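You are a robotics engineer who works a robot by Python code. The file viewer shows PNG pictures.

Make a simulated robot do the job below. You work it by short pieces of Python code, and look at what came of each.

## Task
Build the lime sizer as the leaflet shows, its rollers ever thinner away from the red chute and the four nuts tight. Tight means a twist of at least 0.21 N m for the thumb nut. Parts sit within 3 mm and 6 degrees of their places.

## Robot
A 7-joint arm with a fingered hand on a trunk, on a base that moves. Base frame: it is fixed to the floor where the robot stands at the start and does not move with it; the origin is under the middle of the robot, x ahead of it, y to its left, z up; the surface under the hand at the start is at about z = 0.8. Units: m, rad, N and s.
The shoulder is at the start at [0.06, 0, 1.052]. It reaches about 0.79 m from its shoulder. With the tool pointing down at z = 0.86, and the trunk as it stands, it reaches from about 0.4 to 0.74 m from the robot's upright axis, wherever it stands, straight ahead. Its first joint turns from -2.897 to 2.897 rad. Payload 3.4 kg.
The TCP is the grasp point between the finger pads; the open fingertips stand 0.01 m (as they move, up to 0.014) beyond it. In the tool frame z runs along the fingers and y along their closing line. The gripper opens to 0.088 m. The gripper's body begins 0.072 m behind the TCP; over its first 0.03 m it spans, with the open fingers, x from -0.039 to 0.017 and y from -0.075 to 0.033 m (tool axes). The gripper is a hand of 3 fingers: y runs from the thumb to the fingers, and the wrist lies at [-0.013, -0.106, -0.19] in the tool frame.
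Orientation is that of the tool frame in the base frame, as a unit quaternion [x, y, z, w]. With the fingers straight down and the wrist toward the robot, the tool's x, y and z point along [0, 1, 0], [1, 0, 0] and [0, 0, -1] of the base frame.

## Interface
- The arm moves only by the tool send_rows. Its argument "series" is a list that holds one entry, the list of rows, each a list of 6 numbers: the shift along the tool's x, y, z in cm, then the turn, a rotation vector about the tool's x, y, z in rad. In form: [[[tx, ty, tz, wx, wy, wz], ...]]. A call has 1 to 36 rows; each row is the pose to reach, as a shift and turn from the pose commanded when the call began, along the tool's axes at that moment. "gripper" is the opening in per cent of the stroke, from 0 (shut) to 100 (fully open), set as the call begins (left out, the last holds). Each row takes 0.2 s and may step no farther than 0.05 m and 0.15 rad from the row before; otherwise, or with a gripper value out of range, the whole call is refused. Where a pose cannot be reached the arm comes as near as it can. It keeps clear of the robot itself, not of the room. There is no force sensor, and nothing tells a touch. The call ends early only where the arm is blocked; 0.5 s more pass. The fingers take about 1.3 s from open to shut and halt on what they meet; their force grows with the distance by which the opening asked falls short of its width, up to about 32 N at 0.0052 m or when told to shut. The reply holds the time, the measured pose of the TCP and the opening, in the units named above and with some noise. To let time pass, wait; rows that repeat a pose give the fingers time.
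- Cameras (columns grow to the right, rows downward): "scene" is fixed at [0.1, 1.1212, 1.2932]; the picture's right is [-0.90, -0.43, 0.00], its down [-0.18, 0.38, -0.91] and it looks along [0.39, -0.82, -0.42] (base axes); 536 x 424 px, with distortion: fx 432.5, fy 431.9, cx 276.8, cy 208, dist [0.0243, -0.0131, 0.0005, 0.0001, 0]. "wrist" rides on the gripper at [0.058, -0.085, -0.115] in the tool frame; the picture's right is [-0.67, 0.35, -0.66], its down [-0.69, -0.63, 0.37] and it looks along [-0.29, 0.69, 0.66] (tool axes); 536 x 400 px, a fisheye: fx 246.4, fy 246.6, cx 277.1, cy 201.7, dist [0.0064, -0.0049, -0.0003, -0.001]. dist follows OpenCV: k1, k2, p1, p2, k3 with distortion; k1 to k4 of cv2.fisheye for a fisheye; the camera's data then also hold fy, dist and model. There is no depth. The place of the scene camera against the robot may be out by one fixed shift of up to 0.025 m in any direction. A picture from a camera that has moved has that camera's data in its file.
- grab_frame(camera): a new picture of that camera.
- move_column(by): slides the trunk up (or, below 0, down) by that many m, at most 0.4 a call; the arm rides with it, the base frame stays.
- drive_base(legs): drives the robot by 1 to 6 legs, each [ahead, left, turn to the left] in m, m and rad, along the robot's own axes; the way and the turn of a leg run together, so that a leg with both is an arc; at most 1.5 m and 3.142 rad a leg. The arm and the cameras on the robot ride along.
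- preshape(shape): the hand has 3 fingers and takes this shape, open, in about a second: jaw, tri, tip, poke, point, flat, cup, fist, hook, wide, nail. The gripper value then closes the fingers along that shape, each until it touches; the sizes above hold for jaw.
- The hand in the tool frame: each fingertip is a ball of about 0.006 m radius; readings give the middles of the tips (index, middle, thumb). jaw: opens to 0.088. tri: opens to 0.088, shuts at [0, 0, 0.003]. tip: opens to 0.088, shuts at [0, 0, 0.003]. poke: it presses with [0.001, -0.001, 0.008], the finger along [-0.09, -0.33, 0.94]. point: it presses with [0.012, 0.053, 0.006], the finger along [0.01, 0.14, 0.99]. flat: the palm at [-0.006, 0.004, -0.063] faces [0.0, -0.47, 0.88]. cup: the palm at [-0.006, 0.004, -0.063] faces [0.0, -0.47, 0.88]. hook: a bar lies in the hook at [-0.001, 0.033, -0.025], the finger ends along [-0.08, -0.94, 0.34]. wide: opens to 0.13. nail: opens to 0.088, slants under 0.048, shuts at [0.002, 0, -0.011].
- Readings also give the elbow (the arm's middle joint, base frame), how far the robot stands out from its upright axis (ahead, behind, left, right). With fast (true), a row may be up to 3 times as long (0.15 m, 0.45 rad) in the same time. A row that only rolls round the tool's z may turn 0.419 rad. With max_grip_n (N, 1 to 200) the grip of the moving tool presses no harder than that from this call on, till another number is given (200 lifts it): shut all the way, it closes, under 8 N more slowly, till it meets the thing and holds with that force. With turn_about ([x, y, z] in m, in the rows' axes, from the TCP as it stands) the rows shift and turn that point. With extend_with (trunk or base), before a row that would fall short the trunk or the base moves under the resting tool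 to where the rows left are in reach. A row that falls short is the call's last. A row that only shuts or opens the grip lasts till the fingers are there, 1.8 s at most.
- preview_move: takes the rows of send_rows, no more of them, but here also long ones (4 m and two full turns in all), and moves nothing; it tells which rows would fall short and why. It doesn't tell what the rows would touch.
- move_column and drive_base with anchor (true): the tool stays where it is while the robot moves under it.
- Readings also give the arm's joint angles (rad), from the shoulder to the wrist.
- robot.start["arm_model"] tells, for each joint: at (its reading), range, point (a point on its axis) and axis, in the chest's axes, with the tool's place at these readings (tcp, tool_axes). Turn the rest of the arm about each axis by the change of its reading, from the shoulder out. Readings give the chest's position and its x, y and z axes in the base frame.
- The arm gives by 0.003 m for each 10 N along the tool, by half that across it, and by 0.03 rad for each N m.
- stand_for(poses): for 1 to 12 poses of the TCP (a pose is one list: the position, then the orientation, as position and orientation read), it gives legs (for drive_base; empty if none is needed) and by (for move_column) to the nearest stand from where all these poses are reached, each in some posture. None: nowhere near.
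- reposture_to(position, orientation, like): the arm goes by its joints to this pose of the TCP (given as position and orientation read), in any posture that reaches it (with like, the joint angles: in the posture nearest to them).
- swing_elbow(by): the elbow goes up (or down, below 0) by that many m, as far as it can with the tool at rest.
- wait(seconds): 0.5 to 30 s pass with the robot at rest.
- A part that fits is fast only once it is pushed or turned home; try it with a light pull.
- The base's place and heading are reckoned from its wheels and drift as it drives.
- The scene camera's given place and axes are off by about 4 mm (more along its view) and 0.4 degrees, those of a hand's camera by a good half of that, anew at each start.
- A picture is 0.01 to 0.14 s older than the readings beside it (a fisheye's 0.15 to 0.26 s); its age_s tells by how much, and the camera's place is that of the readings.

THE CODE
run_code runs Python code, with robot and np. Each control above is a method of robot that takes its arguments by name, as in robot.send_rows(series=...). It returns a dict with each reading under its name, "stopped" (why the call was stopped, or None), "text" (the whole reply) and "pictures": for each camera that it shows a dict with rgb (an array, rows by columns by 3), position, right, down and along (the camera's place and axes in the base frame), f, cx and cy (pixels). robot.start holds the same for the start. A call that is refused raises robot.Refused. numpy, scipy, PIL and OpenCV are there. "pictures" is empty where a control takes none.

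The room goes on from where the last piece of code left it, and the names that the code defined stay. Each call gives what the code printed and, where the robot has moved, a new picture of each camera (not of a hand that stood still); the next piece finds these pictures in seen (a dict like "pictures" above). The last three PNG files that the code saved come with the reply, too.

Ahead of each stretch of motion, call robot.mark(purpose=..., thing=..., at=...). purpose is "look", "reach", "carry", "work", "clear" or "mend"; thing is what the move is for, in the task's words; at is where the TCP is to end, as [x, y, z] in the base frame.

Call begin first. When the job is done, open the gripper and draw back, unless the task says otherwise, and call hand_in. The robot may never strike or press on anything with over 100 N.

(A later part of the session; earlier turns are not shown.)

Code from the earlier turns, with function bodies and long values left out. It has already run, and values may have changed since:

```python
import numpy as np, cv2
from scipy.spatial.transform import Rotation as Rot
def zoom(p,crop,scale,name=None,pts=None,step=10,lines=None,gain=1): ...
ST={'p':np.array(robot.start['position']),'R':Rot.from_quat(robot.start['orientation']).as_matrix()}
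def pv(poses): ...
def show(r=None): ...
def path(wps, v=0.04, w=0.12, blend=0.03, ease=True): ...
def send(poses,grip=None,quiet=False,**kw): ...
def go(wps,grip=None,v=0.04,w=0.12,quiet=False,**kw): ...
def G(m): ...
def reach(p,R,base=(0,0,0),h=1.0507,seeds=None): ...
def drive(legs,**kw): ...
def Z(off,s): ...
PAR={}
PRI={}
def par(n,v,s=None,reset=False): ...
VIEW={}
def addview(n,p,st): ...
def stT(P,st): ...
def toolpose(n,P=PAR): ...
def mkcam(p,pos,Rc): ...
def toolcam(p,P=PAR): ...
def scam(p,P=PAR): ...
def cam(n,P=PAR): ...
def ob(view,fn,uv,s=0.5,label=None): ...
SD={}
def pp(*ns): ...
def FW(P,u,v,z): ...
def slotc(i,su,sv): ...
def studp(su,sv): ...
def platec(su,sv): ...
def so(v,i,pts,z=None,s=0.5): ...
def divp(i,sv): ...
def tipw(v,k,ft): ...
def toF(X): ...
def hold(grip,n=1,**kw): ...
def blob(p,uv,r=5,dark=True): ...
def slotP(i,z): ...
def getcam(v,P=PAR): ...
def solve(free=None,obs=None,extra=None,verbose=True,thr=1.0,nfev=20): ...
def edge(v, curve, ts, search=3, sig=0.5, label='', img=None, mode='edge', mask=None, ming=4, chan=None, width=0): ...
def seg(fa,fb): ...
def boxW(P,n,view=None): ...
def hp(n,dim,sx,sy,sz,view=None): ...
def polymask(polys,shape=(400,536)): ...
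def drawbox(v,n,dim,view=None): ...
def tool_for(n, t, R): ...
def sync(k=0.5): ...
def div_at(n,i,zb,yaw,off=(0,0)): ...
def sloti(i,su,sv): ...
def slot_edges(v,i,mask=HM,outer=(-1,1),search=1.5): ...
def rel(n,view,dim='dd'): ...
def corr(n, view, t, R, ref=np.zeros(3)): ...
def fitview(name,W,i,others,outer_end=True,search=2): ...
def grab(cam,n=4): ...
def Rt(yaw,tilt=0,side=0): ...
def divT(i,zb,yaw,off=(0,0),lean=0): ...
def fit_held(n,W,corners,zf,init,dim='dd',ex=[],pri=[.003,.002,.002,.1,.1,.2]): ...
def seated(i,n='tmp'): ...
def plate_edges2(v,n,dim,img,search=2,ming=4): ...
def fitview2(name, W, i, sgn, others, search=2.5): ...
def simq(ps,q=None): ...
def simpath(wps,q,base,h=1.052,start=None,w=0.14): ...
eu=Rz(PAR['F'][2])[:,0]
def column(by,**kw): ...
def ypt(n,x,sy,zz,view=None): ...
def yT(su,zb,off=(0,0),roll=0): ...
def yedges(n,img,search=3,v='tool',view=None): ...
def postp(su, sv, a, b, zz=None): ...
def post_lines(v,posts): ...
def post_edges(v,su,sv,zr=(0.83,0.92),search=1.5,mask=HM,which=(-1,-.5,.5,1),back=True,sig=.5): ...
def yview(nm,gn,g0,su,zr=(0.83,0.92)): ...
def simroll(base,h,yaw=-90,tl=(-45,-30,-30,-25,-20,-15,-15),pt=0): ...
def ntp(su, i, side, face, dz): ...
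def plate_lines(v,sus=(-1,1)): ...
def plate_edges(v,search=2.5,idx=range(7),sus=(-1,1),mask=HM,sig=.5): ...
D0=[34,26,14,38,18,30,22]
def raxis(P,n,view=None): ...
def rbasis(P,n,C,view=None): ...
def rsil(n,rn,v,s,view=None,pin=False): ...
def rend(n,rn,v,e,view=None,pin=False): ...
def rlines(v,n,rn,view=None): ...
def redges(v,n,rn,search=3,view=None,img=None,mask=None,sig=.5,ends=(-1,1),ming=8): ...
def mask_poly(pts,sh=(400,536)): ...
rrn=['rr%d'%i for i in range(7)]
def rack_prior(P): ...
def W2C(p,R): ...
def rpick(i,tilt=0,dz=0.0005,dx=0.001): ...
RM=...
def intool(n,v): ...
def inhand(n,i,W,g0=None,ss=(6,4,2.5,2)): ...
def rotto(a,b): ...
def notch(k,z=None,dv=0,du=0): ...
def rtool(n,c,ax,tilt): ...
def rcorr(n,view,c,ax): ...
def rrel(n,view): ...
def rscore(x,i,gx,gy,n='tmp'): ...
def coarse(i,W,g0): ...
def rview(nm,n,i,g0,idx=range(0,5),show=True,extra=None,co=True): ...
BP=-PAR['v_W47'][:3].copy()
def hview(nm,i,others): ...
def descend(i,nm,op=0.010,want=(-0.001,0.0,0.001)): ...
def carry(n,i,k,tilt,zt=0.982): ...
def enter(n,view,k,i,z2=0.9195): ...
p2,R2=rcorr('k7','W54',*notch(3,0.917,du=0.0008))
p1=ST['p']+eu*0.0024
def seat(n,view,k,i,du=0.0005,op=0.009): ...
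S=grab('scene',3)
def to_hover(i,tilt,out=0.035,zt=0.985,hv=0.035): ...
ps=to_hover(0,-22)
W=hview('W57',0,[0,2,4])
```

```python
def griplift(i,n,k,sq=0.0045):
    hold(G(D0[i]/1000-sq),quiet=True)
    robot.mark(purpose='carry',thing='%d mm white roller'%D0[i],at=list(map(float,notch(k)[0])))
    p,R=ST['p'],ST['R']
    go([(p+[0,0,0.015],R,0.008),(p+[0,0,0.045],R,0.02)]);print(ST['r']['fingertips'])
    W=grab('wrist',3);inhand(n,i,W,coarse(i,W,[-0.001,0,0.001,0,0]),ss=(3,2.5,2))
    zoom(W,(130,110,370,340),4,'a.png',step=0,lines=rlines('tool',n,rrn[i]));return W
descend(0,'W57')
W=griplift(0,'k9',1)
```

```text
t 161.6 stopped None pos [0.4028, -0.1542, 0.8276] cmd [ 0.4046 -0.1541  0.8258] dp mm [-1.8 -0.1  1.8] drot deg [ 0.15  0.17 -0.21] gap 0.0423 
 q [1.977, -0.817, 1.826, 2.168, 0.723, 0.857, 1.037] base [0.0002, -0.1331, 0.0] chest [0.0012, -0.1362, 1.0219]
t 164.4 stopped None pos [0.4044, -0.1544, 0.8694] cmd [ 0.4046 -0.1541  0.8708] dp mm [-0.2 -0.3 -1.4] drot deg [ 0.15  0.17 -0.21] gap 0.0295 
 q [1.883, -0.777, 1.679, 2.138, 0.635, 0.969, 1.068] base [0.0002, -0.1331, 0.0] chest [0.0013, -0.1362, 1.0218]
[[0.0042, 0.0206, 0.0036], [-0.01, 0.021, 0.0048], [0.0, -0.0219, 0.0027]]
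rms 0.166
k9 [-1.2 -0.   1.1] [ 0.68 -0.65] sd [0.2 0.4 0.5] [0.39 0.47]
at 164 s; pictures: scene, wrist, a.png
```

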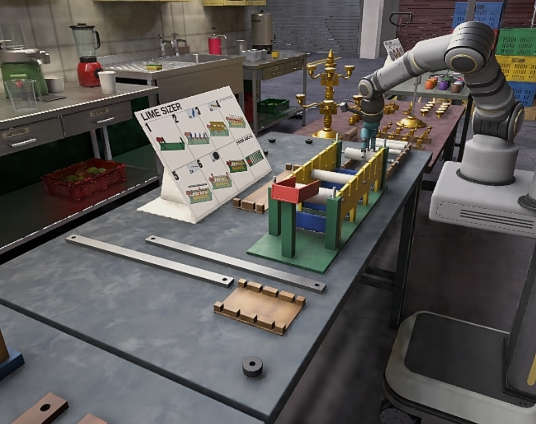

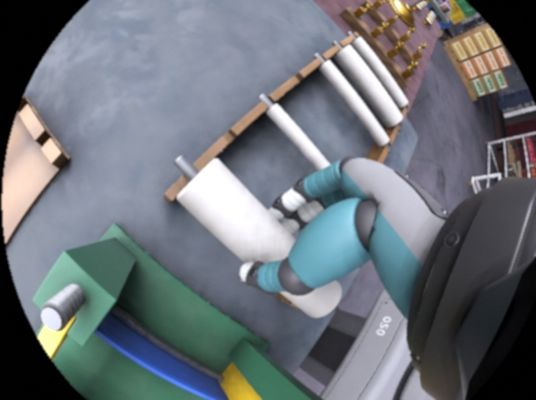

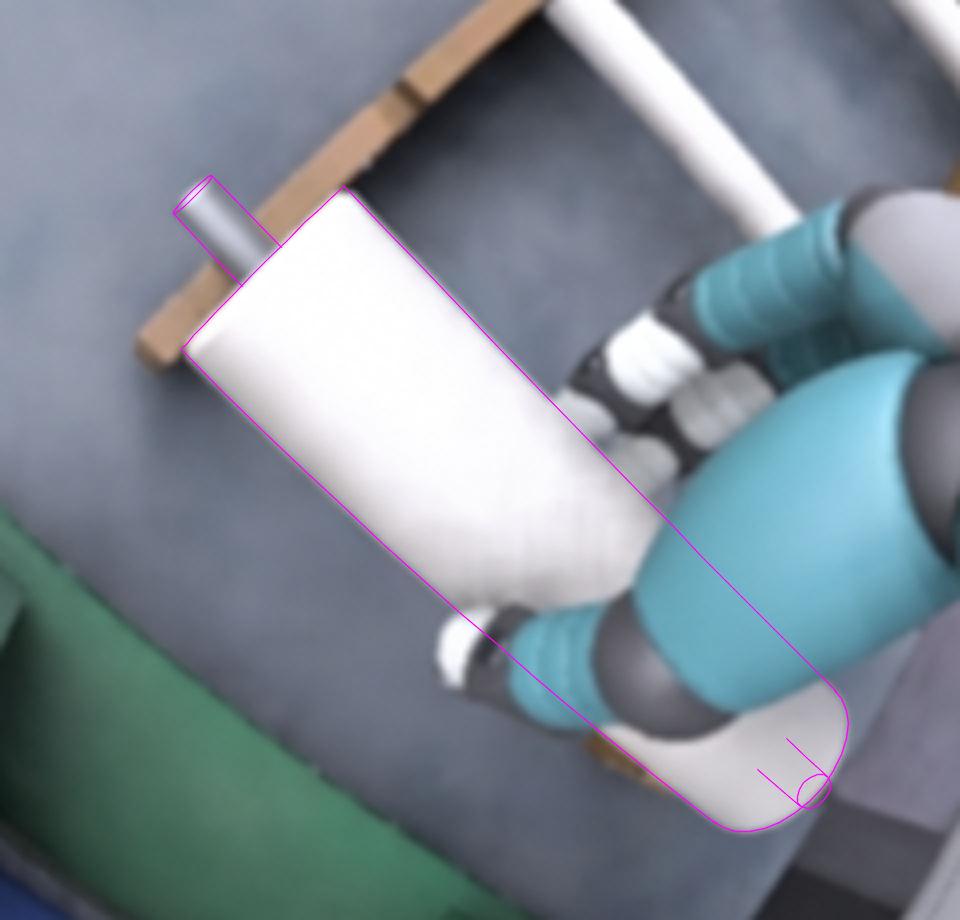

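```python
BN=np.array([-0.0007,-0.002,-0.0004])
ps=carry('k9',0,1,-35);send(ps)
W=rview('W58','k10',0,PAR['k9'],idx=range(0,6))
```

```text
sim: q end [ 1.66 -1.02  1.8   1.24  0.95  1.57  1.89] max err 0.0 elbow end [0.115 0.086 1.151] min elbow z 1.151 max step 0.13
t 167.9 stopped None pos [0.416, 0.2311, 0.9508] cmd [0.415  0.2304 0.9502] dp mm [1.  0.7 0.6] drot deg [-0.09  0.11  0.24] gap 0.0303 
 q [1.665, -1.025, 1.791, 1.237, 0.953, 1.58, 1.881] base [0.0002, -0.1331, 0.0] chest [0.0011, -0.1346, 1.0216]
rms 0.309
k10 [-0.5 -0.3 -0.4] [ 1.07 -4.52] sd [0.2 0.4 0.5] [0.35 0.4 ]
rms 0.416
[ 0.0013  0.0016 -0.0006 -0.0019  0.0013 -0.0015] [0.0001 0.0002 0.0003 0.0014 0.0023 0.0006]
[[-0.0677  0.1095  0.9473]
 [ 0.072   0.1048  0.9542]] [[0.0043, 0.0199, 0.0028], [-0.0106, 0.0213, 0.0032], [-0.0003, -0.0222, 0.002]]
at 168 s; pictures: scene, wrist, a.png, b.png
```

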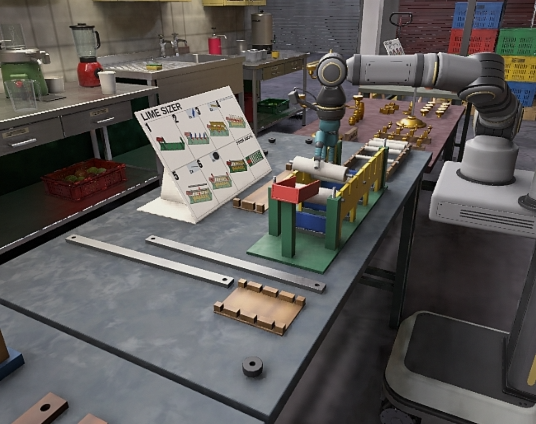

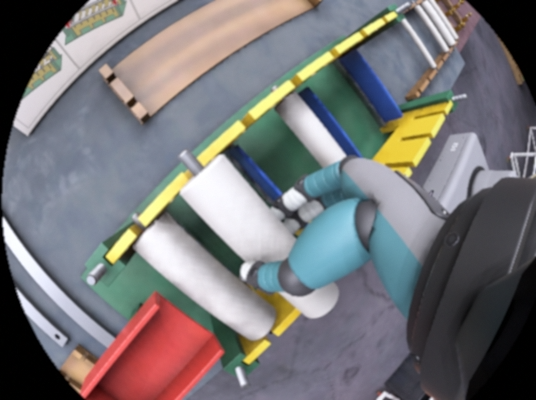

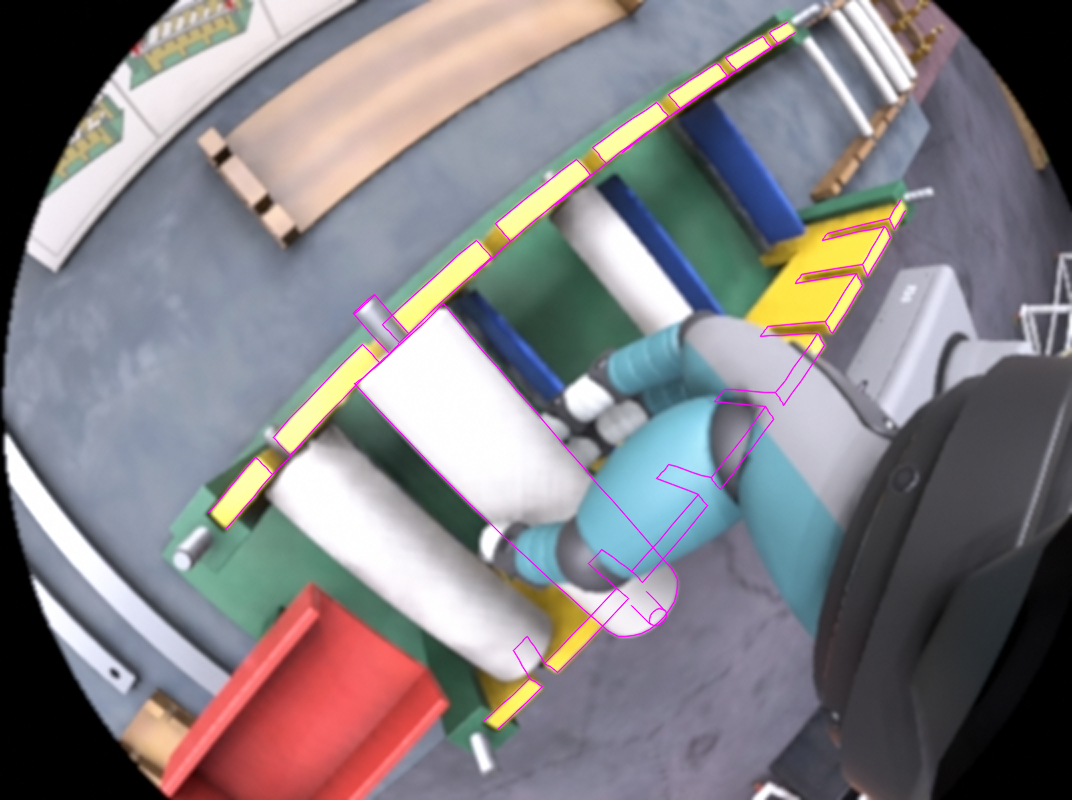

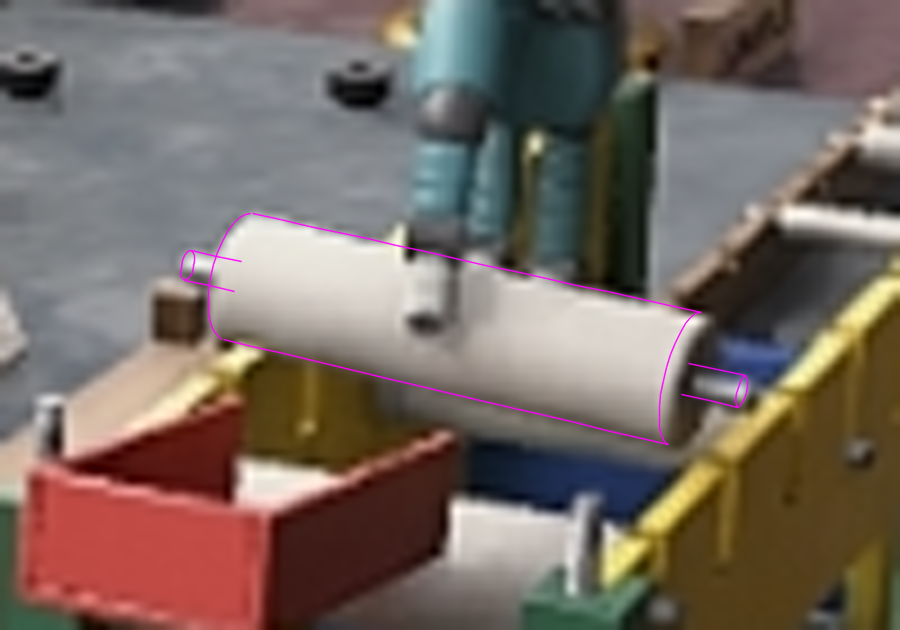

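```python
def enter(n,view,k,i,z2=0.9205,du=0.001):
    r=D0[i]/2000
    p1,R1=rcorr(n,view,*notch(k,0.9268+r+0.003,du=du));p2,R2=rcorr(n,view,*notch(k,z2,du=du))
    ps=path([(p1,R1,0.004),(p2,R2,0.006)],w=0.035);send(ps)
enter('k10','W58',1,0)
W=rview('W59','k11',0,PAR['k10'],idx=range(0,6),co=True)
```

```text
t 169.9 stopped None pos [0.4143, 0.231, 0.9197] cmd [0.4138 0.2306 0.9199] dp mm [ 0.5  0.4 -0.2] drot deg [0.36 0.12 0.02] gap 0.0294 
 q [1.7, -1.061, 1.847, 1.248, 0.988, 1.56, 1.829] base [0.0002, -0.1331, 0.0] chest [0.0011, -0.1346, 1.0216]
rms 0.317
k11 [-0.7 -0.2 -0.4] [ 0.49 -5.41] sd [0.2 0.4 0.5] [0.33 0.4 ]
rms 0.422
   edge W59 side-1 0 -1 1 -1.5 0.0
   edge W59 bot-1 5 1 1.84 0.0
[ 0.0003  0.0017 -0.0007 -0.0016 -0.0013 -0.0014] [0.0001 0.0002 0.0002 0.0012 0.002  0.0006]
[[-0.0689  0.1079  0.9193]
 [ 0.0711  0.108   0.9222]] [[0.0055, 0.0215, 0.0039], [-0.0106, 0.0213, 0.0032], [-0.0003, -0.0222, 0.002]]
at 170 s; pictures: scene, wrist, a.png, b.png
```

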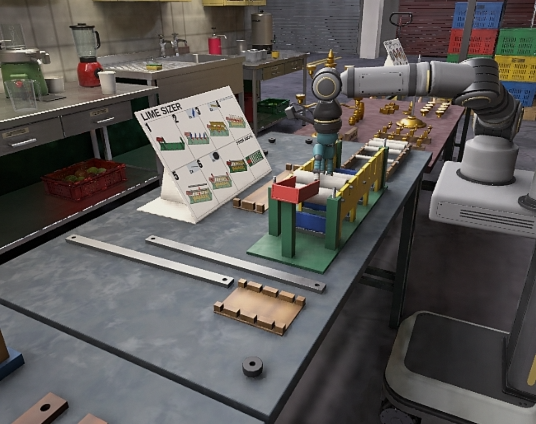

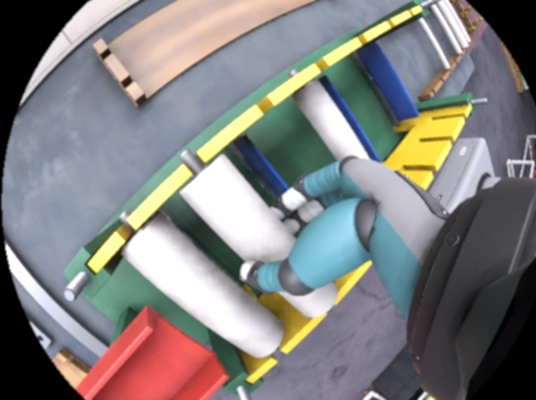

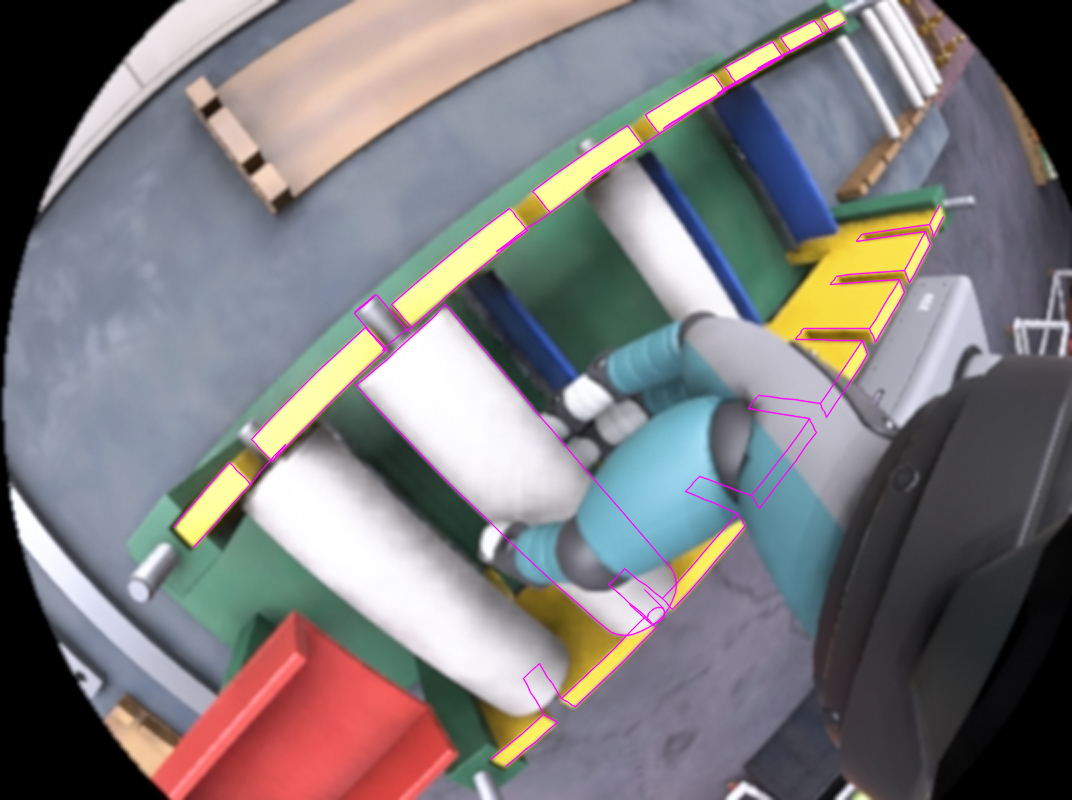

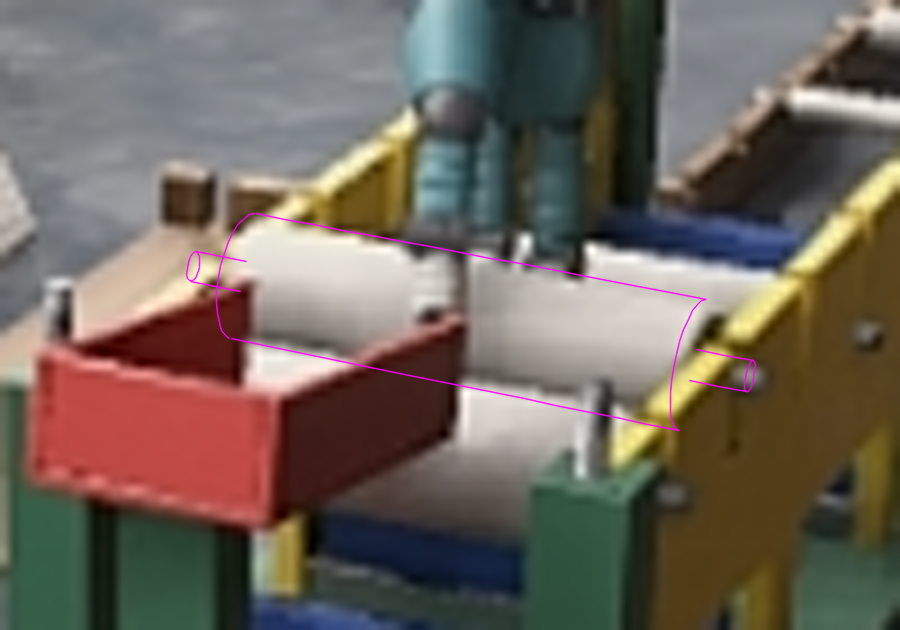

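```python
seat('k11','W59',1,0,du=0.0007,op=0.008)
S=grab('scene',3);zoom(S,(280,150,390,220),9,'b.png',step=0)
ps=to_hover(5,3);o=simq(ps);t=pv(ps);print(t)
if t.startswith('every'):
    robot.mark(purpose='reach',thing='30 mm white roller',at=[0.396,-0.423,0.826])
    send(ps);W=hview('W60',5,[2,4,5,6])
```

```text
t 171.3 stopped None pos [0.4133, 0.2292, 0.9015] cmd [0.4134 0.2299 0.9009] dp mm [-0.1 -0.7  0.6] drot deg [ 0.21 -0.2  -0.07] gap 0.0299 
 q [1.707, -1.084, 1.871, 1.267, 1.004, 1.538, 1.808] base [0.0002, -0.1331, 0.0] chest [0.0011, -0.1347, 1.0217]
t 172.4 stopped None pos [0.4125, 0.2285, 0.9012] cmd [0.4134 0.2299 0.9009] dp mm [-0.9 -1.4  0.3] drot deg [ 0.1  -0.09 -0.03] gap 0.0401 
 q [1.707, -1.086, 1.871, 1.269, 1.005, 1.536, 1.808] base [0.0002, -0.1331, 0.0] chest [0.0011, -0.1347, 1.0216]
sim: q end [ 2.6  -0.88  1.89  2.01  0.39  0.48  0.87] max err 0.0 elbow end [ 0.256 -0.056  1.18 ] min elbow z 1.138 max step 0.19
every row is in reach
fingertips at the last pose, as now bent (base frame): [[0.399, -0.449, 0.857], [0.385, -0.448, 0.858], [0.396, -0.394, 0.856]]
t 177.5 stopped None pos [0.3959, -0.4229, 0.8638] cmd [ 0.3954 -0.4212  0.8602] dp mm [ 0.5 -1.7  3.6] drot deg [ 0.02  0.06 -0.07] gap 0.0405 
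 q [2.606, -0.874, 1.89, 1.997, 0.391, 0.485, 0.864] base [0.0002, -0.1331, 0.0] chest [0.0012, -0.1347, 1.0209]
rms 0.405
[-0.0034  0.0017  0.0024  0.0005  0.0006 -0.0002] [-0.002  -0.0021  0.0367  0.     -0.0016]
at 177 s; pictures: scene, wrist, b.png, a.png
```

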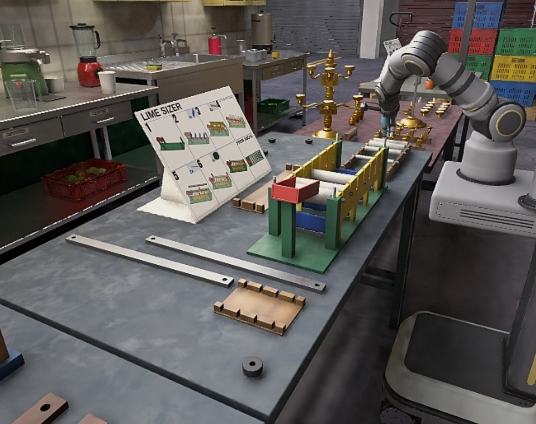

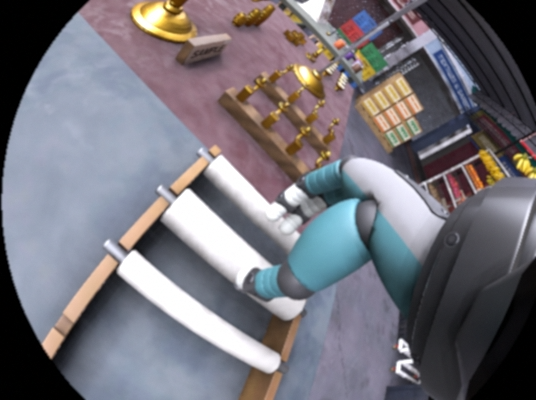

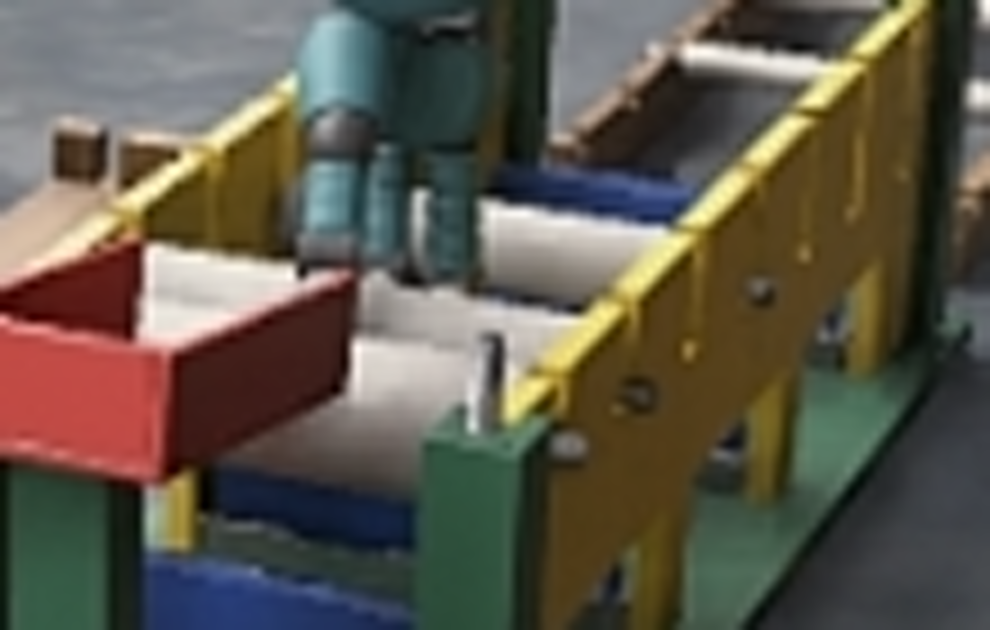

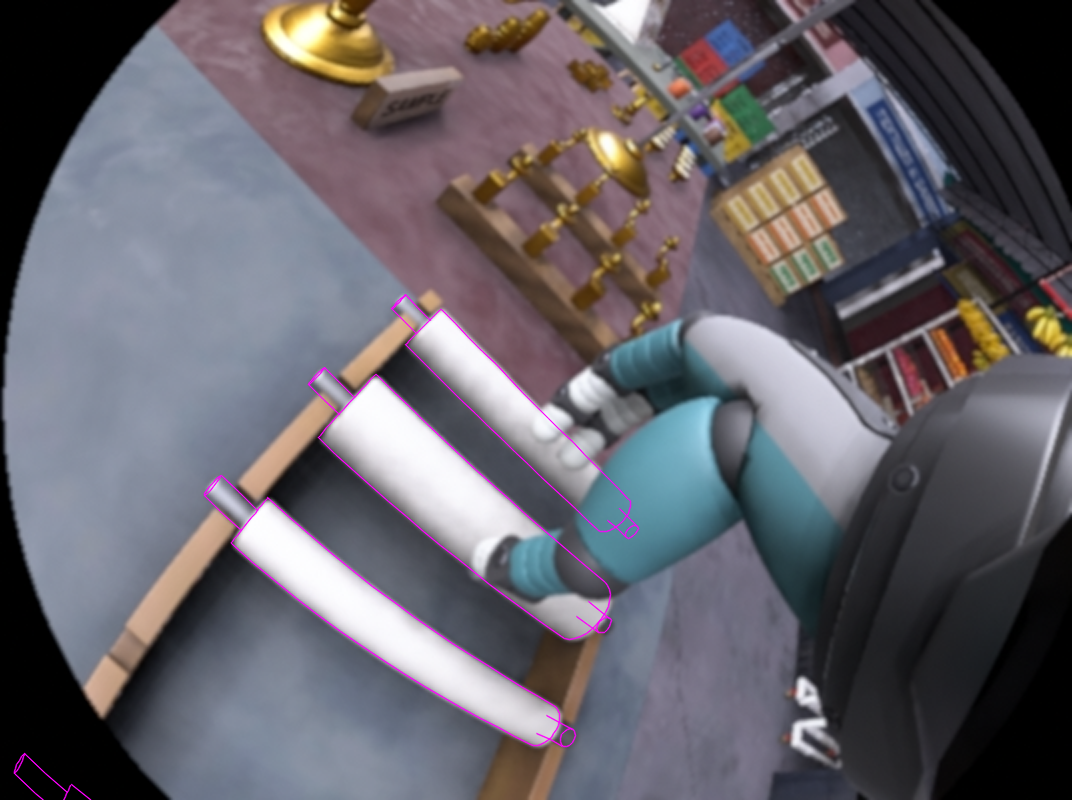

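```python
PAR['kn']=np.array([-0.0013,-0.0003,0.001,0.015,-0.03])
def gripcarry(i,k,tilt,sq=0.0045,zt=0.98):
    hold(G(D0[i]/1000-sq),quiet=True)
    robot.mark(purpose='carry',thing='%d mm white roller'%D0[i],at=list(map(float,notch(k)[0])))
    p0,R0=ST['p'],ST['R'];r=D0[i]/2000
    c,ax=notch(k,0.9268+r+0.008);pH,RH=rtool('kn',c,ax,tilt);pH=pH+BN+[-0.0005,0,0]
    Rm=Rot.from_rotvec(0.5*Rot.from_matrix(RH@R0.T).as_rotvec()).as_matrix()@R0
    wps=[(p0+[0,0,0.016],R0,0.008),(p0+[0,0.004,0.05],R0,0.022),((p0[0]+0.003,p0[1]+0.05,0.925),Rm),((0.403,-0.135,zt),RH)]
    wps.append(((pH[0],max(pH[1]-0.035,-0.05),zt),RH))
    wps+=[(pH+[0,0,0.008],RH,0.025),(pH,RH,0.008)]
    ps=path(wps,v=0.045);ps.append(ps[-1]);o=simq(ps);assert max(a[1] for a in o)<0.001
    send(ps)
descend(5,'W60')
gripcarry(5,2,-10)
W=rview('W61','k12',5,PAR['kn'],idx=range(0,7))
```

```text
t 178.8 stopped None pos [0.3952, -0.4213, 0.8254] cmd [ 0.3944 -0.4209  0.8245] dp mm [ 0.8 -0.4  0.9] drot deg [ 0.02  0.06 -0.07] gap 0.0404 
 q [2.658, -0.935, 1.984, 2.009, 0.44, 0.401, 0.88] base [0.0002, -0.1331, 0.0] chest [0.0012, -0.1347, 1.0209]
sim: q end [ 1.74 -1.15  1.77  1.02  0.68  1.83  1.91] max err 0.0001 elbow end [0.135 0.096 1.122] min elbow z 1.122 max step 0.19
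t 185.0 stopped None pos [0.412, 0.1745, 0.9511] cmd [0.4128 0.1767 0.9502] dp mm [-0.8 -2.2  0.9] drot deg [-0.03  0.34 -0.1 ] gap 0.0258 
 q [1.742, -1.15, 1.766, 1.025, 0.681, 1.836, 1.906] base [0.0002, -0.1331, 0.0] chest [0.0018, -0.1355, 1.0221]
rms 0.467
k12 [ 2.9 -1.  -2. ] [  0.74 -19.2 ] sd [0.2 0.4 0.5] [0.32 0.33]
rms 0.431
   edge W61 lip-1 1 -1 1 -1.69 0.0
   edge W61 side-1 1 -1 1 1.82 0.0
[ 0.0007  0.0019 -0.0018 -0.0011 -0.0005 -0.002 ] [0.0001 0.0002 0.0002 0.0019 0.0023 0.0005]
[[-0.0624  0.0563  0.9302]
 [ 0.0713  0.0499  0.9711]] [[0.0049, 0.0183, 0.003], [-0.0099, 0.019, 0.0035], [0.0007, -0.0216, 0.0031]]
at 185 s; pictures: scene, wrist, a.png, b.png
```

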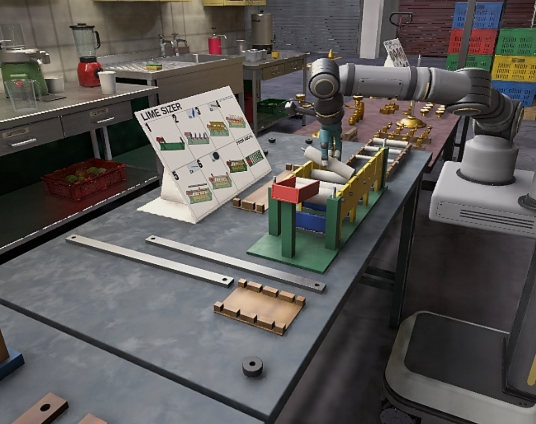

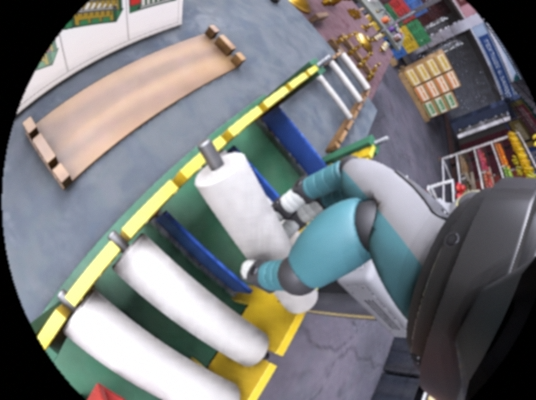

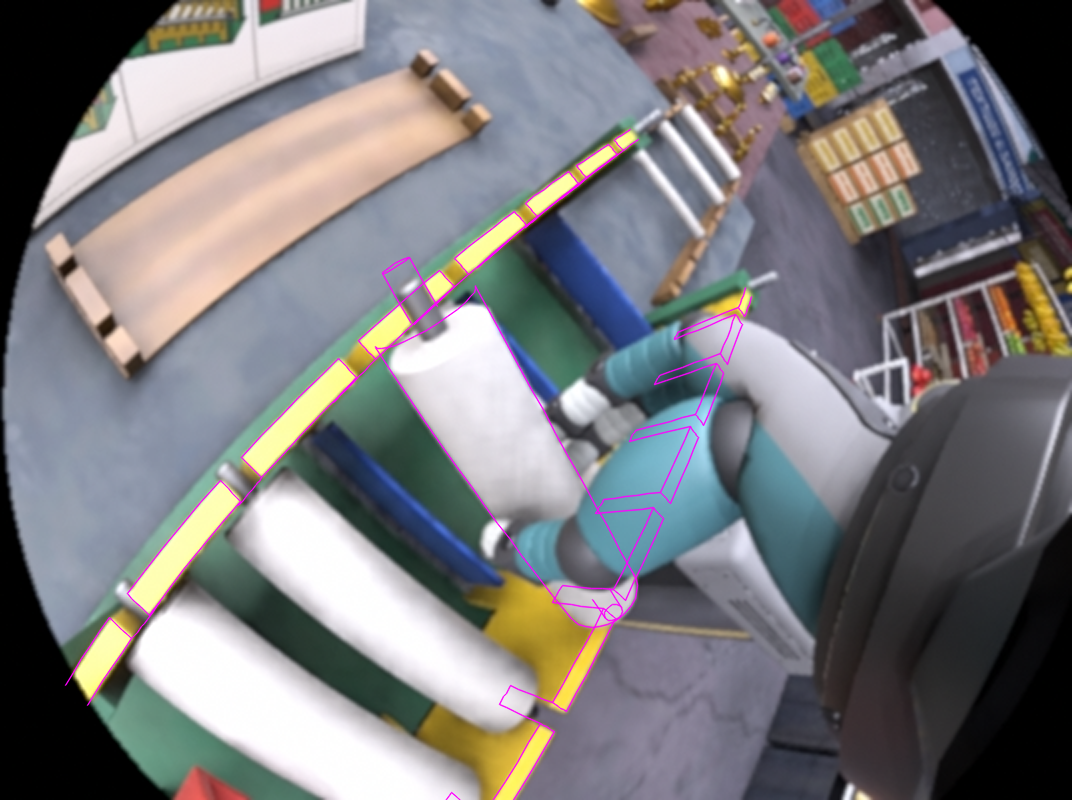

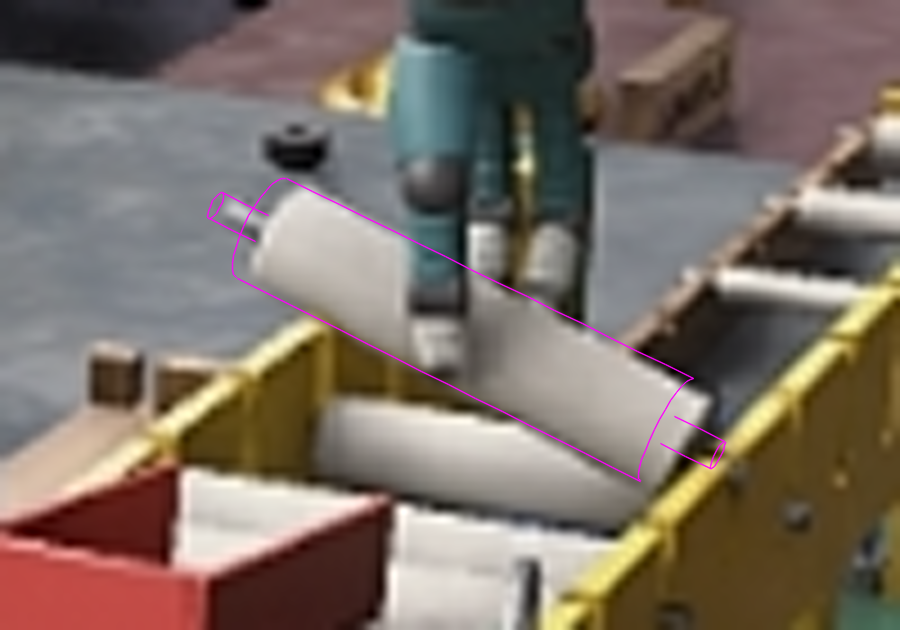

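```python
g=PAR['k12'].copy();g[0]-=0.005;g[2]+=0.002
inhand('k12',5,W,g,ss=(5,4,3,2,2));print(rrel('k12','W61'))
zoom(W,(150,110,380,350),4,'a.png',step=0,lines=rlines('tool','k12','rr5')+plate_lines('W61'))
S=VIEW['SW61']['p'];zoom(S,(295,135,375,195),11,'b.png',step=0,lines=rlines('SW61','k12','rr5','W61')+plate_lines('SW61',(-1,)))
```

```text
rms 0.316
k12 [-3.  -0.1  1.2] [ -1.59 -21.61] sd [0.3 0.4 0.6] [0.29 0.28]
[[-0.0675  0.0537  0.9239]
 [ 0.0643  0.0516  0.9712]]
at 185 s; pictures: a.png, b.png
```

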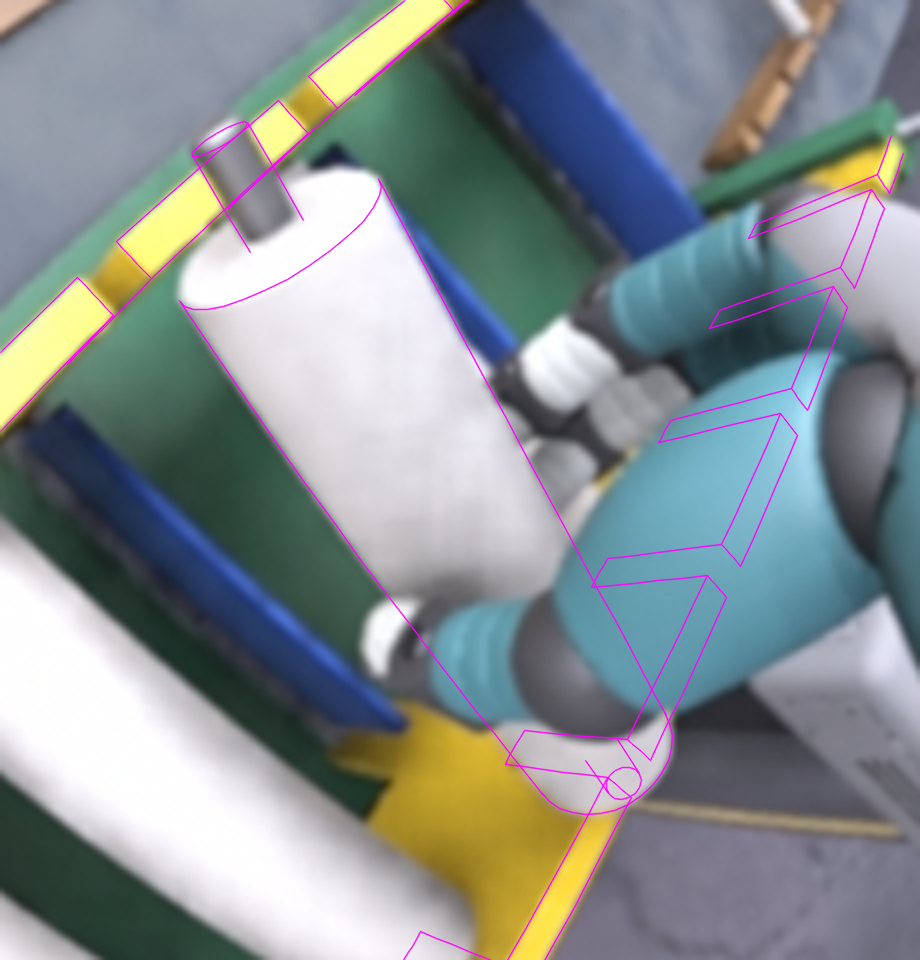

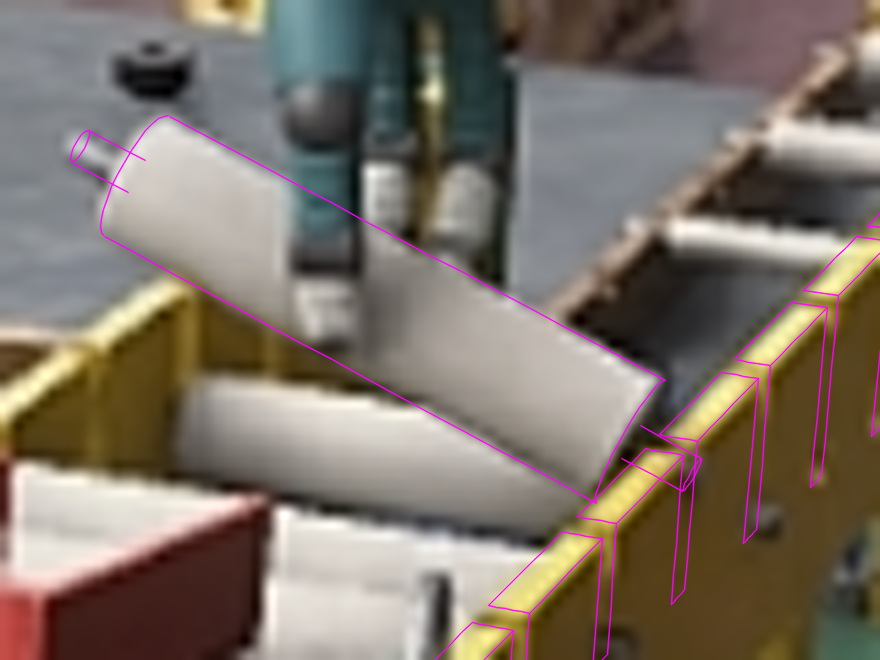

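```python
def tilted(p,R,c,ax,deg):
    # turn tool pose about roller axis (cmd frame approx world)
    D=Rot.from_rotvec(ax*np.radians(deg)).as_matrix();c=W2C(c,np.eye(3))[0]+BN;return c+D@(p-c),D@R
for extra in(0,6,12):
    c,ax=notch(2,0.9455,du=0.001);p1,R1=tilted(*rcorr('k12','W61',c,ax),c,ax,extra)
    print(extra,np.round(R1[:,2],2))
    ps=path([(p1,R1,0.004),(p1-[0,0,0.025],R1,0.006),(p1-[0,0,0.049],R1,0.006)],w=0.07);simq(ps);print(pv(ps)[:150])
```

```text
0 [-0.36  0.18 -0.92]
sim: q end [ 2.22 -1.17  2.57  0.59  0.32  2.01  2.04] max err 0.0157 elbow end [0.229 0.053 1.098] min elbow z 1.098 max step 0.55
would fall short: row 5, 6, 7, 8, 9, 10, 11, 12, 13, 14, 15 (row 5: joint 3, 6 at its end (1 is at the shoulder); short by 0.001 m and 0.052 rad; anot
6 [-0.36  0.27 -0.89]
sim: q end [ 2.2  -1.07  2.57  0.76  0.36  1.88  1.99] max err 0.0018 elbow end [0.22  0.049 1.122] min elbow z 1.116 max step 0.36
every row is in reach
fingertips at the last pose, as now bent (base frame): [[0.418, 0.16, 0.889], [0.405, 0.159, 0.894], [0.415, 0.197, 0.901]]
12 [-0.36  0.37 -0.86]
sim: q end [ 1.99 -1.18  1.98  0.92  0.86  1.9   1.74] max err 0.0001 elbow end [0.191 0.077 1.108] min elbow z 1.108 max step 0.06
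every row is in reach
fingertips at the last pose, as now bent (base frame): [[0.418, 0.161, 0.887], [0.405, 0.159, 0.892], [0.415, 0.197, 0.904]]
at 185 s; pictures: scene, wrist
```

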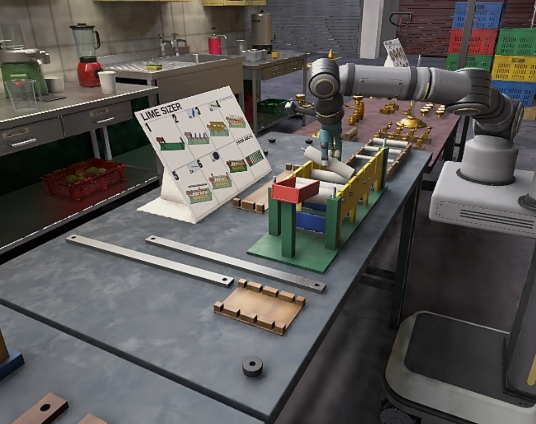

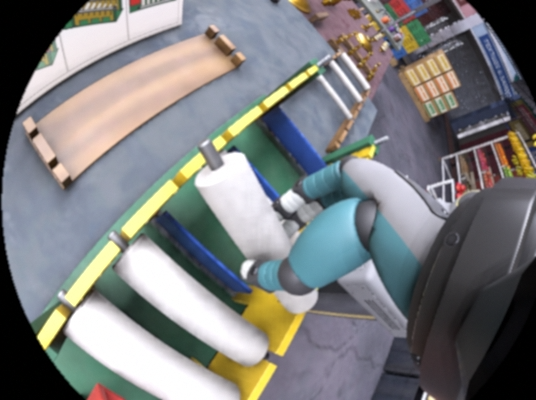

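```python
robot.mark(purpose='mend',thing='30 mm white roller',at=[0.412,0.177,0.947])
c,ax=notch(2,0.9465,du=0.001);p1,R1=tilted(*rcorr('k12','W61',c,ax),c,ax,12)
ps=path([(p1,R1,0.004)],w=0.085);ps.append(ps[-1]);send(ps)
W=rview('W62','k13',5,PAR['k12'],idx=range(0,7),co=False)
```

```text
t 187.0 stopped None pos [0.4169, 0.1765, 0.9483] cmd [0.4156 0.1769 0.9481] dp mm [ 1.3 -0.4  0.2] drot deg [-0.06 -0.02  0.03] gap 0.0247 
 q [2.051, -1.105, 2.014, 0.81, 0.794, 2.004, 1.775] base [0.0002, -0.1331, 0.0] chest [0.002, -0.1356, 1.0224]
rms 1.09
   edge tool pin 3 2.36 0.12
   edge tool pin 2 -0.81 0.33
k13 [-2.2  0.  -0.8] [ -0.8  -21.91] sd [0.4 0.6 0.8] [0.41 0.43]
rms 0.549
   edge W62 lip-1 0 -1 1 -1.6 0.0
   edge W62 lip-1 1 -1 1 -1.65 0.0
   edge W62 bot1 3 1 1.66 0.0
[ 0.0002  0.0029 -0.0006  0.0007 -0.0054 -0.0036] [0.0001 0.0001 0.0002 0.0017 0.0018 0.0007]
[[-0.0665  0.0535  0.9494]
 [ 0.0735  0.0526  0.9506]] [[0.0063, 0.0176, 0.0039], [-0.0099, 0.019, 0.0035], [0.0013, -0.0183, 0.0021]]
at 187 s; pictures: scene, wrist, a.png, b.png
```

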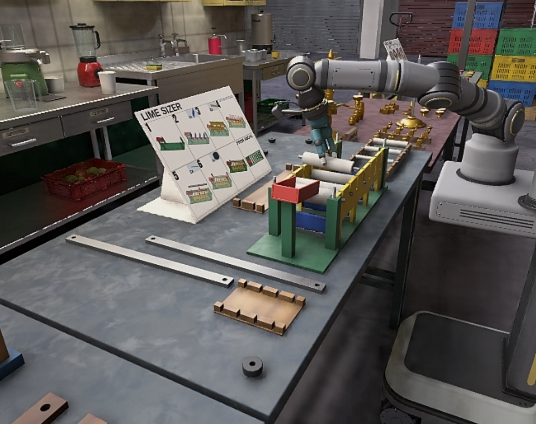

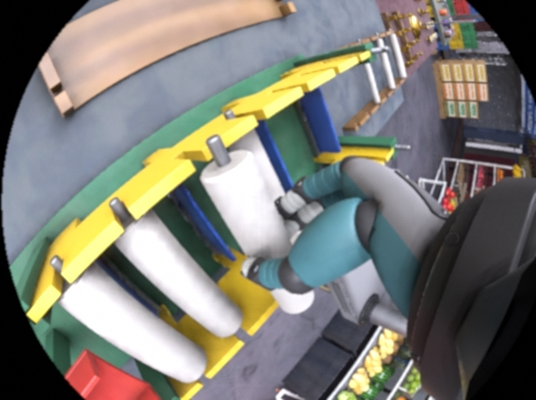

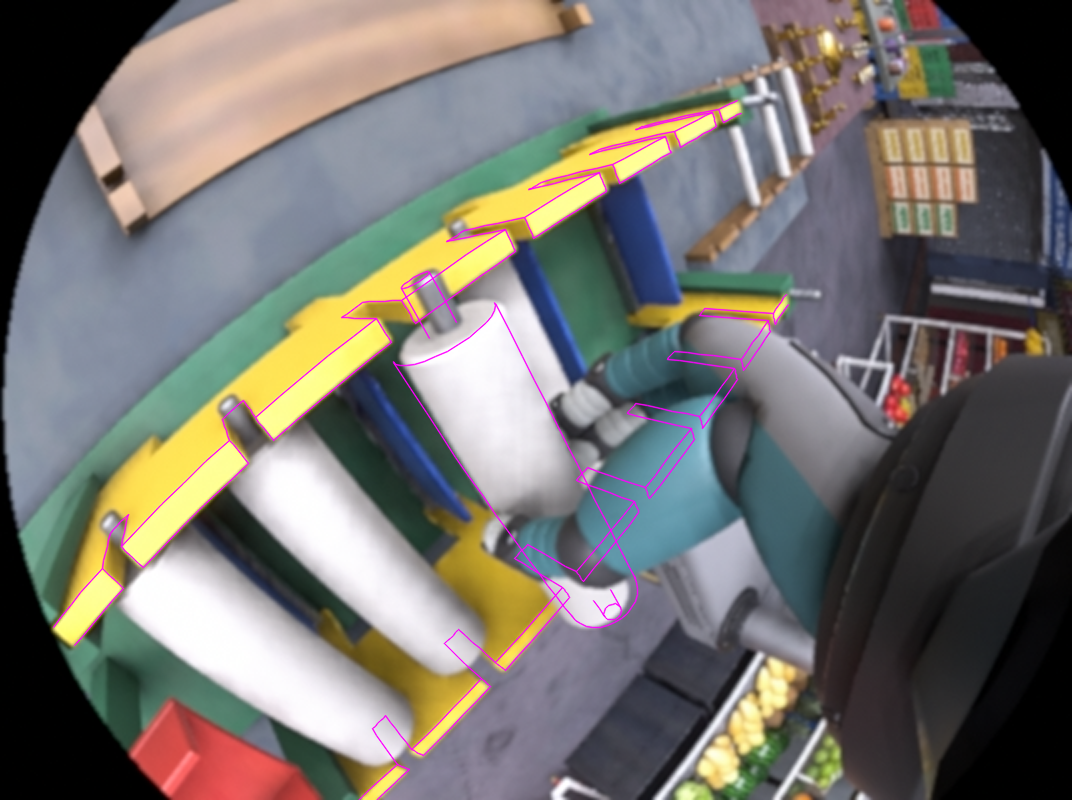

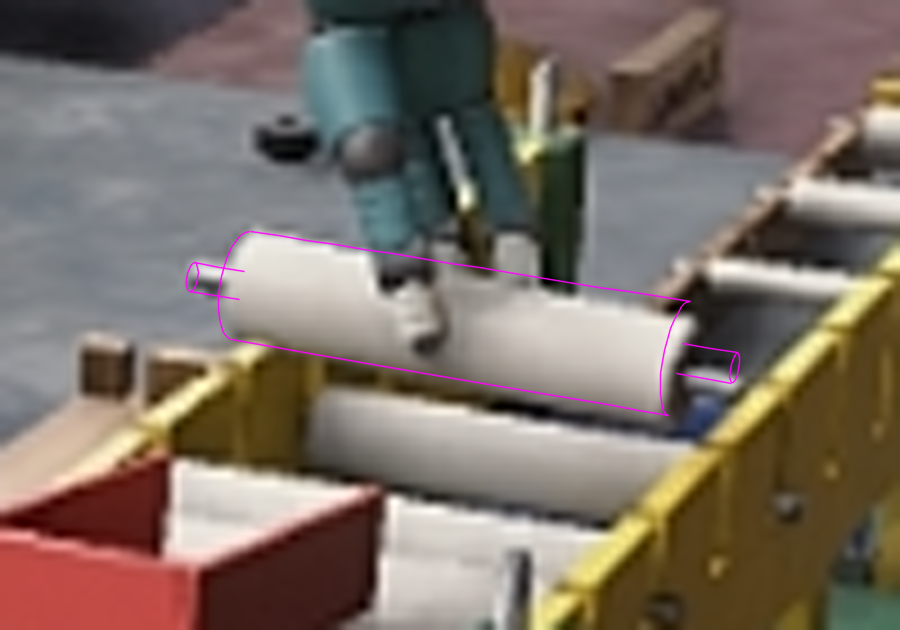

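```python
def inhand(n,i,W,g0=None,ss=(6,4,2.5,2)):
    par(n,[0,0.002,0.002,0,0] if g0 is None else g0,[.004,.003,.003,.1,.1],reset=True);C=getcam('tool')['position']
    for it,s in enumerate(ss):
        c,a=raxis(PAR,n);vis=(C-c)@a>0.070
        E=redges('tool',n,rrn[i],s,img=W['rgb'],mask=RM,ming=5,ends=(-1,) if vis else(-1,1))
        if vis:E+=edge('tool',rend(n,rrn[i],'tool',1),np.pi+np.array([-1.5,-1.3,-1.1,-.9,.9,1.1,1.3,1.5]),s,.5,'farend',img=W['rgb'],ming=5)
        for sd in(-1,1):E+=edge('tool',rsil(n,rrn[i],'tool',sd,None,True),[1.3,1.55,1.8],min(s,3),.8,'pin',img=W['rgb'],ming=6)
        solve([n],E,[],verbose=it==len(ss)-1)
    print(n,np.round(PAR[n][:3]*1000,1),np.round(np.degrees(PAR[n][3:]),2),'sd',np.round(SD[n][:3]*1000,1),np.round(np.degrees(SD[n][3:]),2))
g=PAR['k12'].copy();g[4]=np.radians(-24.5)
inhand('k13',5,W,g,ss=(4,3,2.5,2,2));print(rrel('k13','W62'))
zoom(W,(150,110,380,350),4,'a.png',step=0,lines=rlines('tool','k13','rr5')+plate_lines('W62'))
S=VIEW['SW62']['p'];zoom(S,(295,135,375,195),11,'b.png',step=0,lines=rlines('SW62','k13','rr5','W62')+plate_lines('SW62',(-1,)))
```

```text
rms 0.492
   edge tool pin 3 -0.66 0.08
   edge tool pin 2 -0.84 0.02
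k13 [-2.7  2.3  3.5] [  1.68 -23.01] sd [0.2 0.5 0.6] [0.44 0.4 ]
[[-0.0684  0.0559  0.9448]
 [ 0.0714  0.0488  0.9465]]
at 187 s; pictures: a.png, b.png
```

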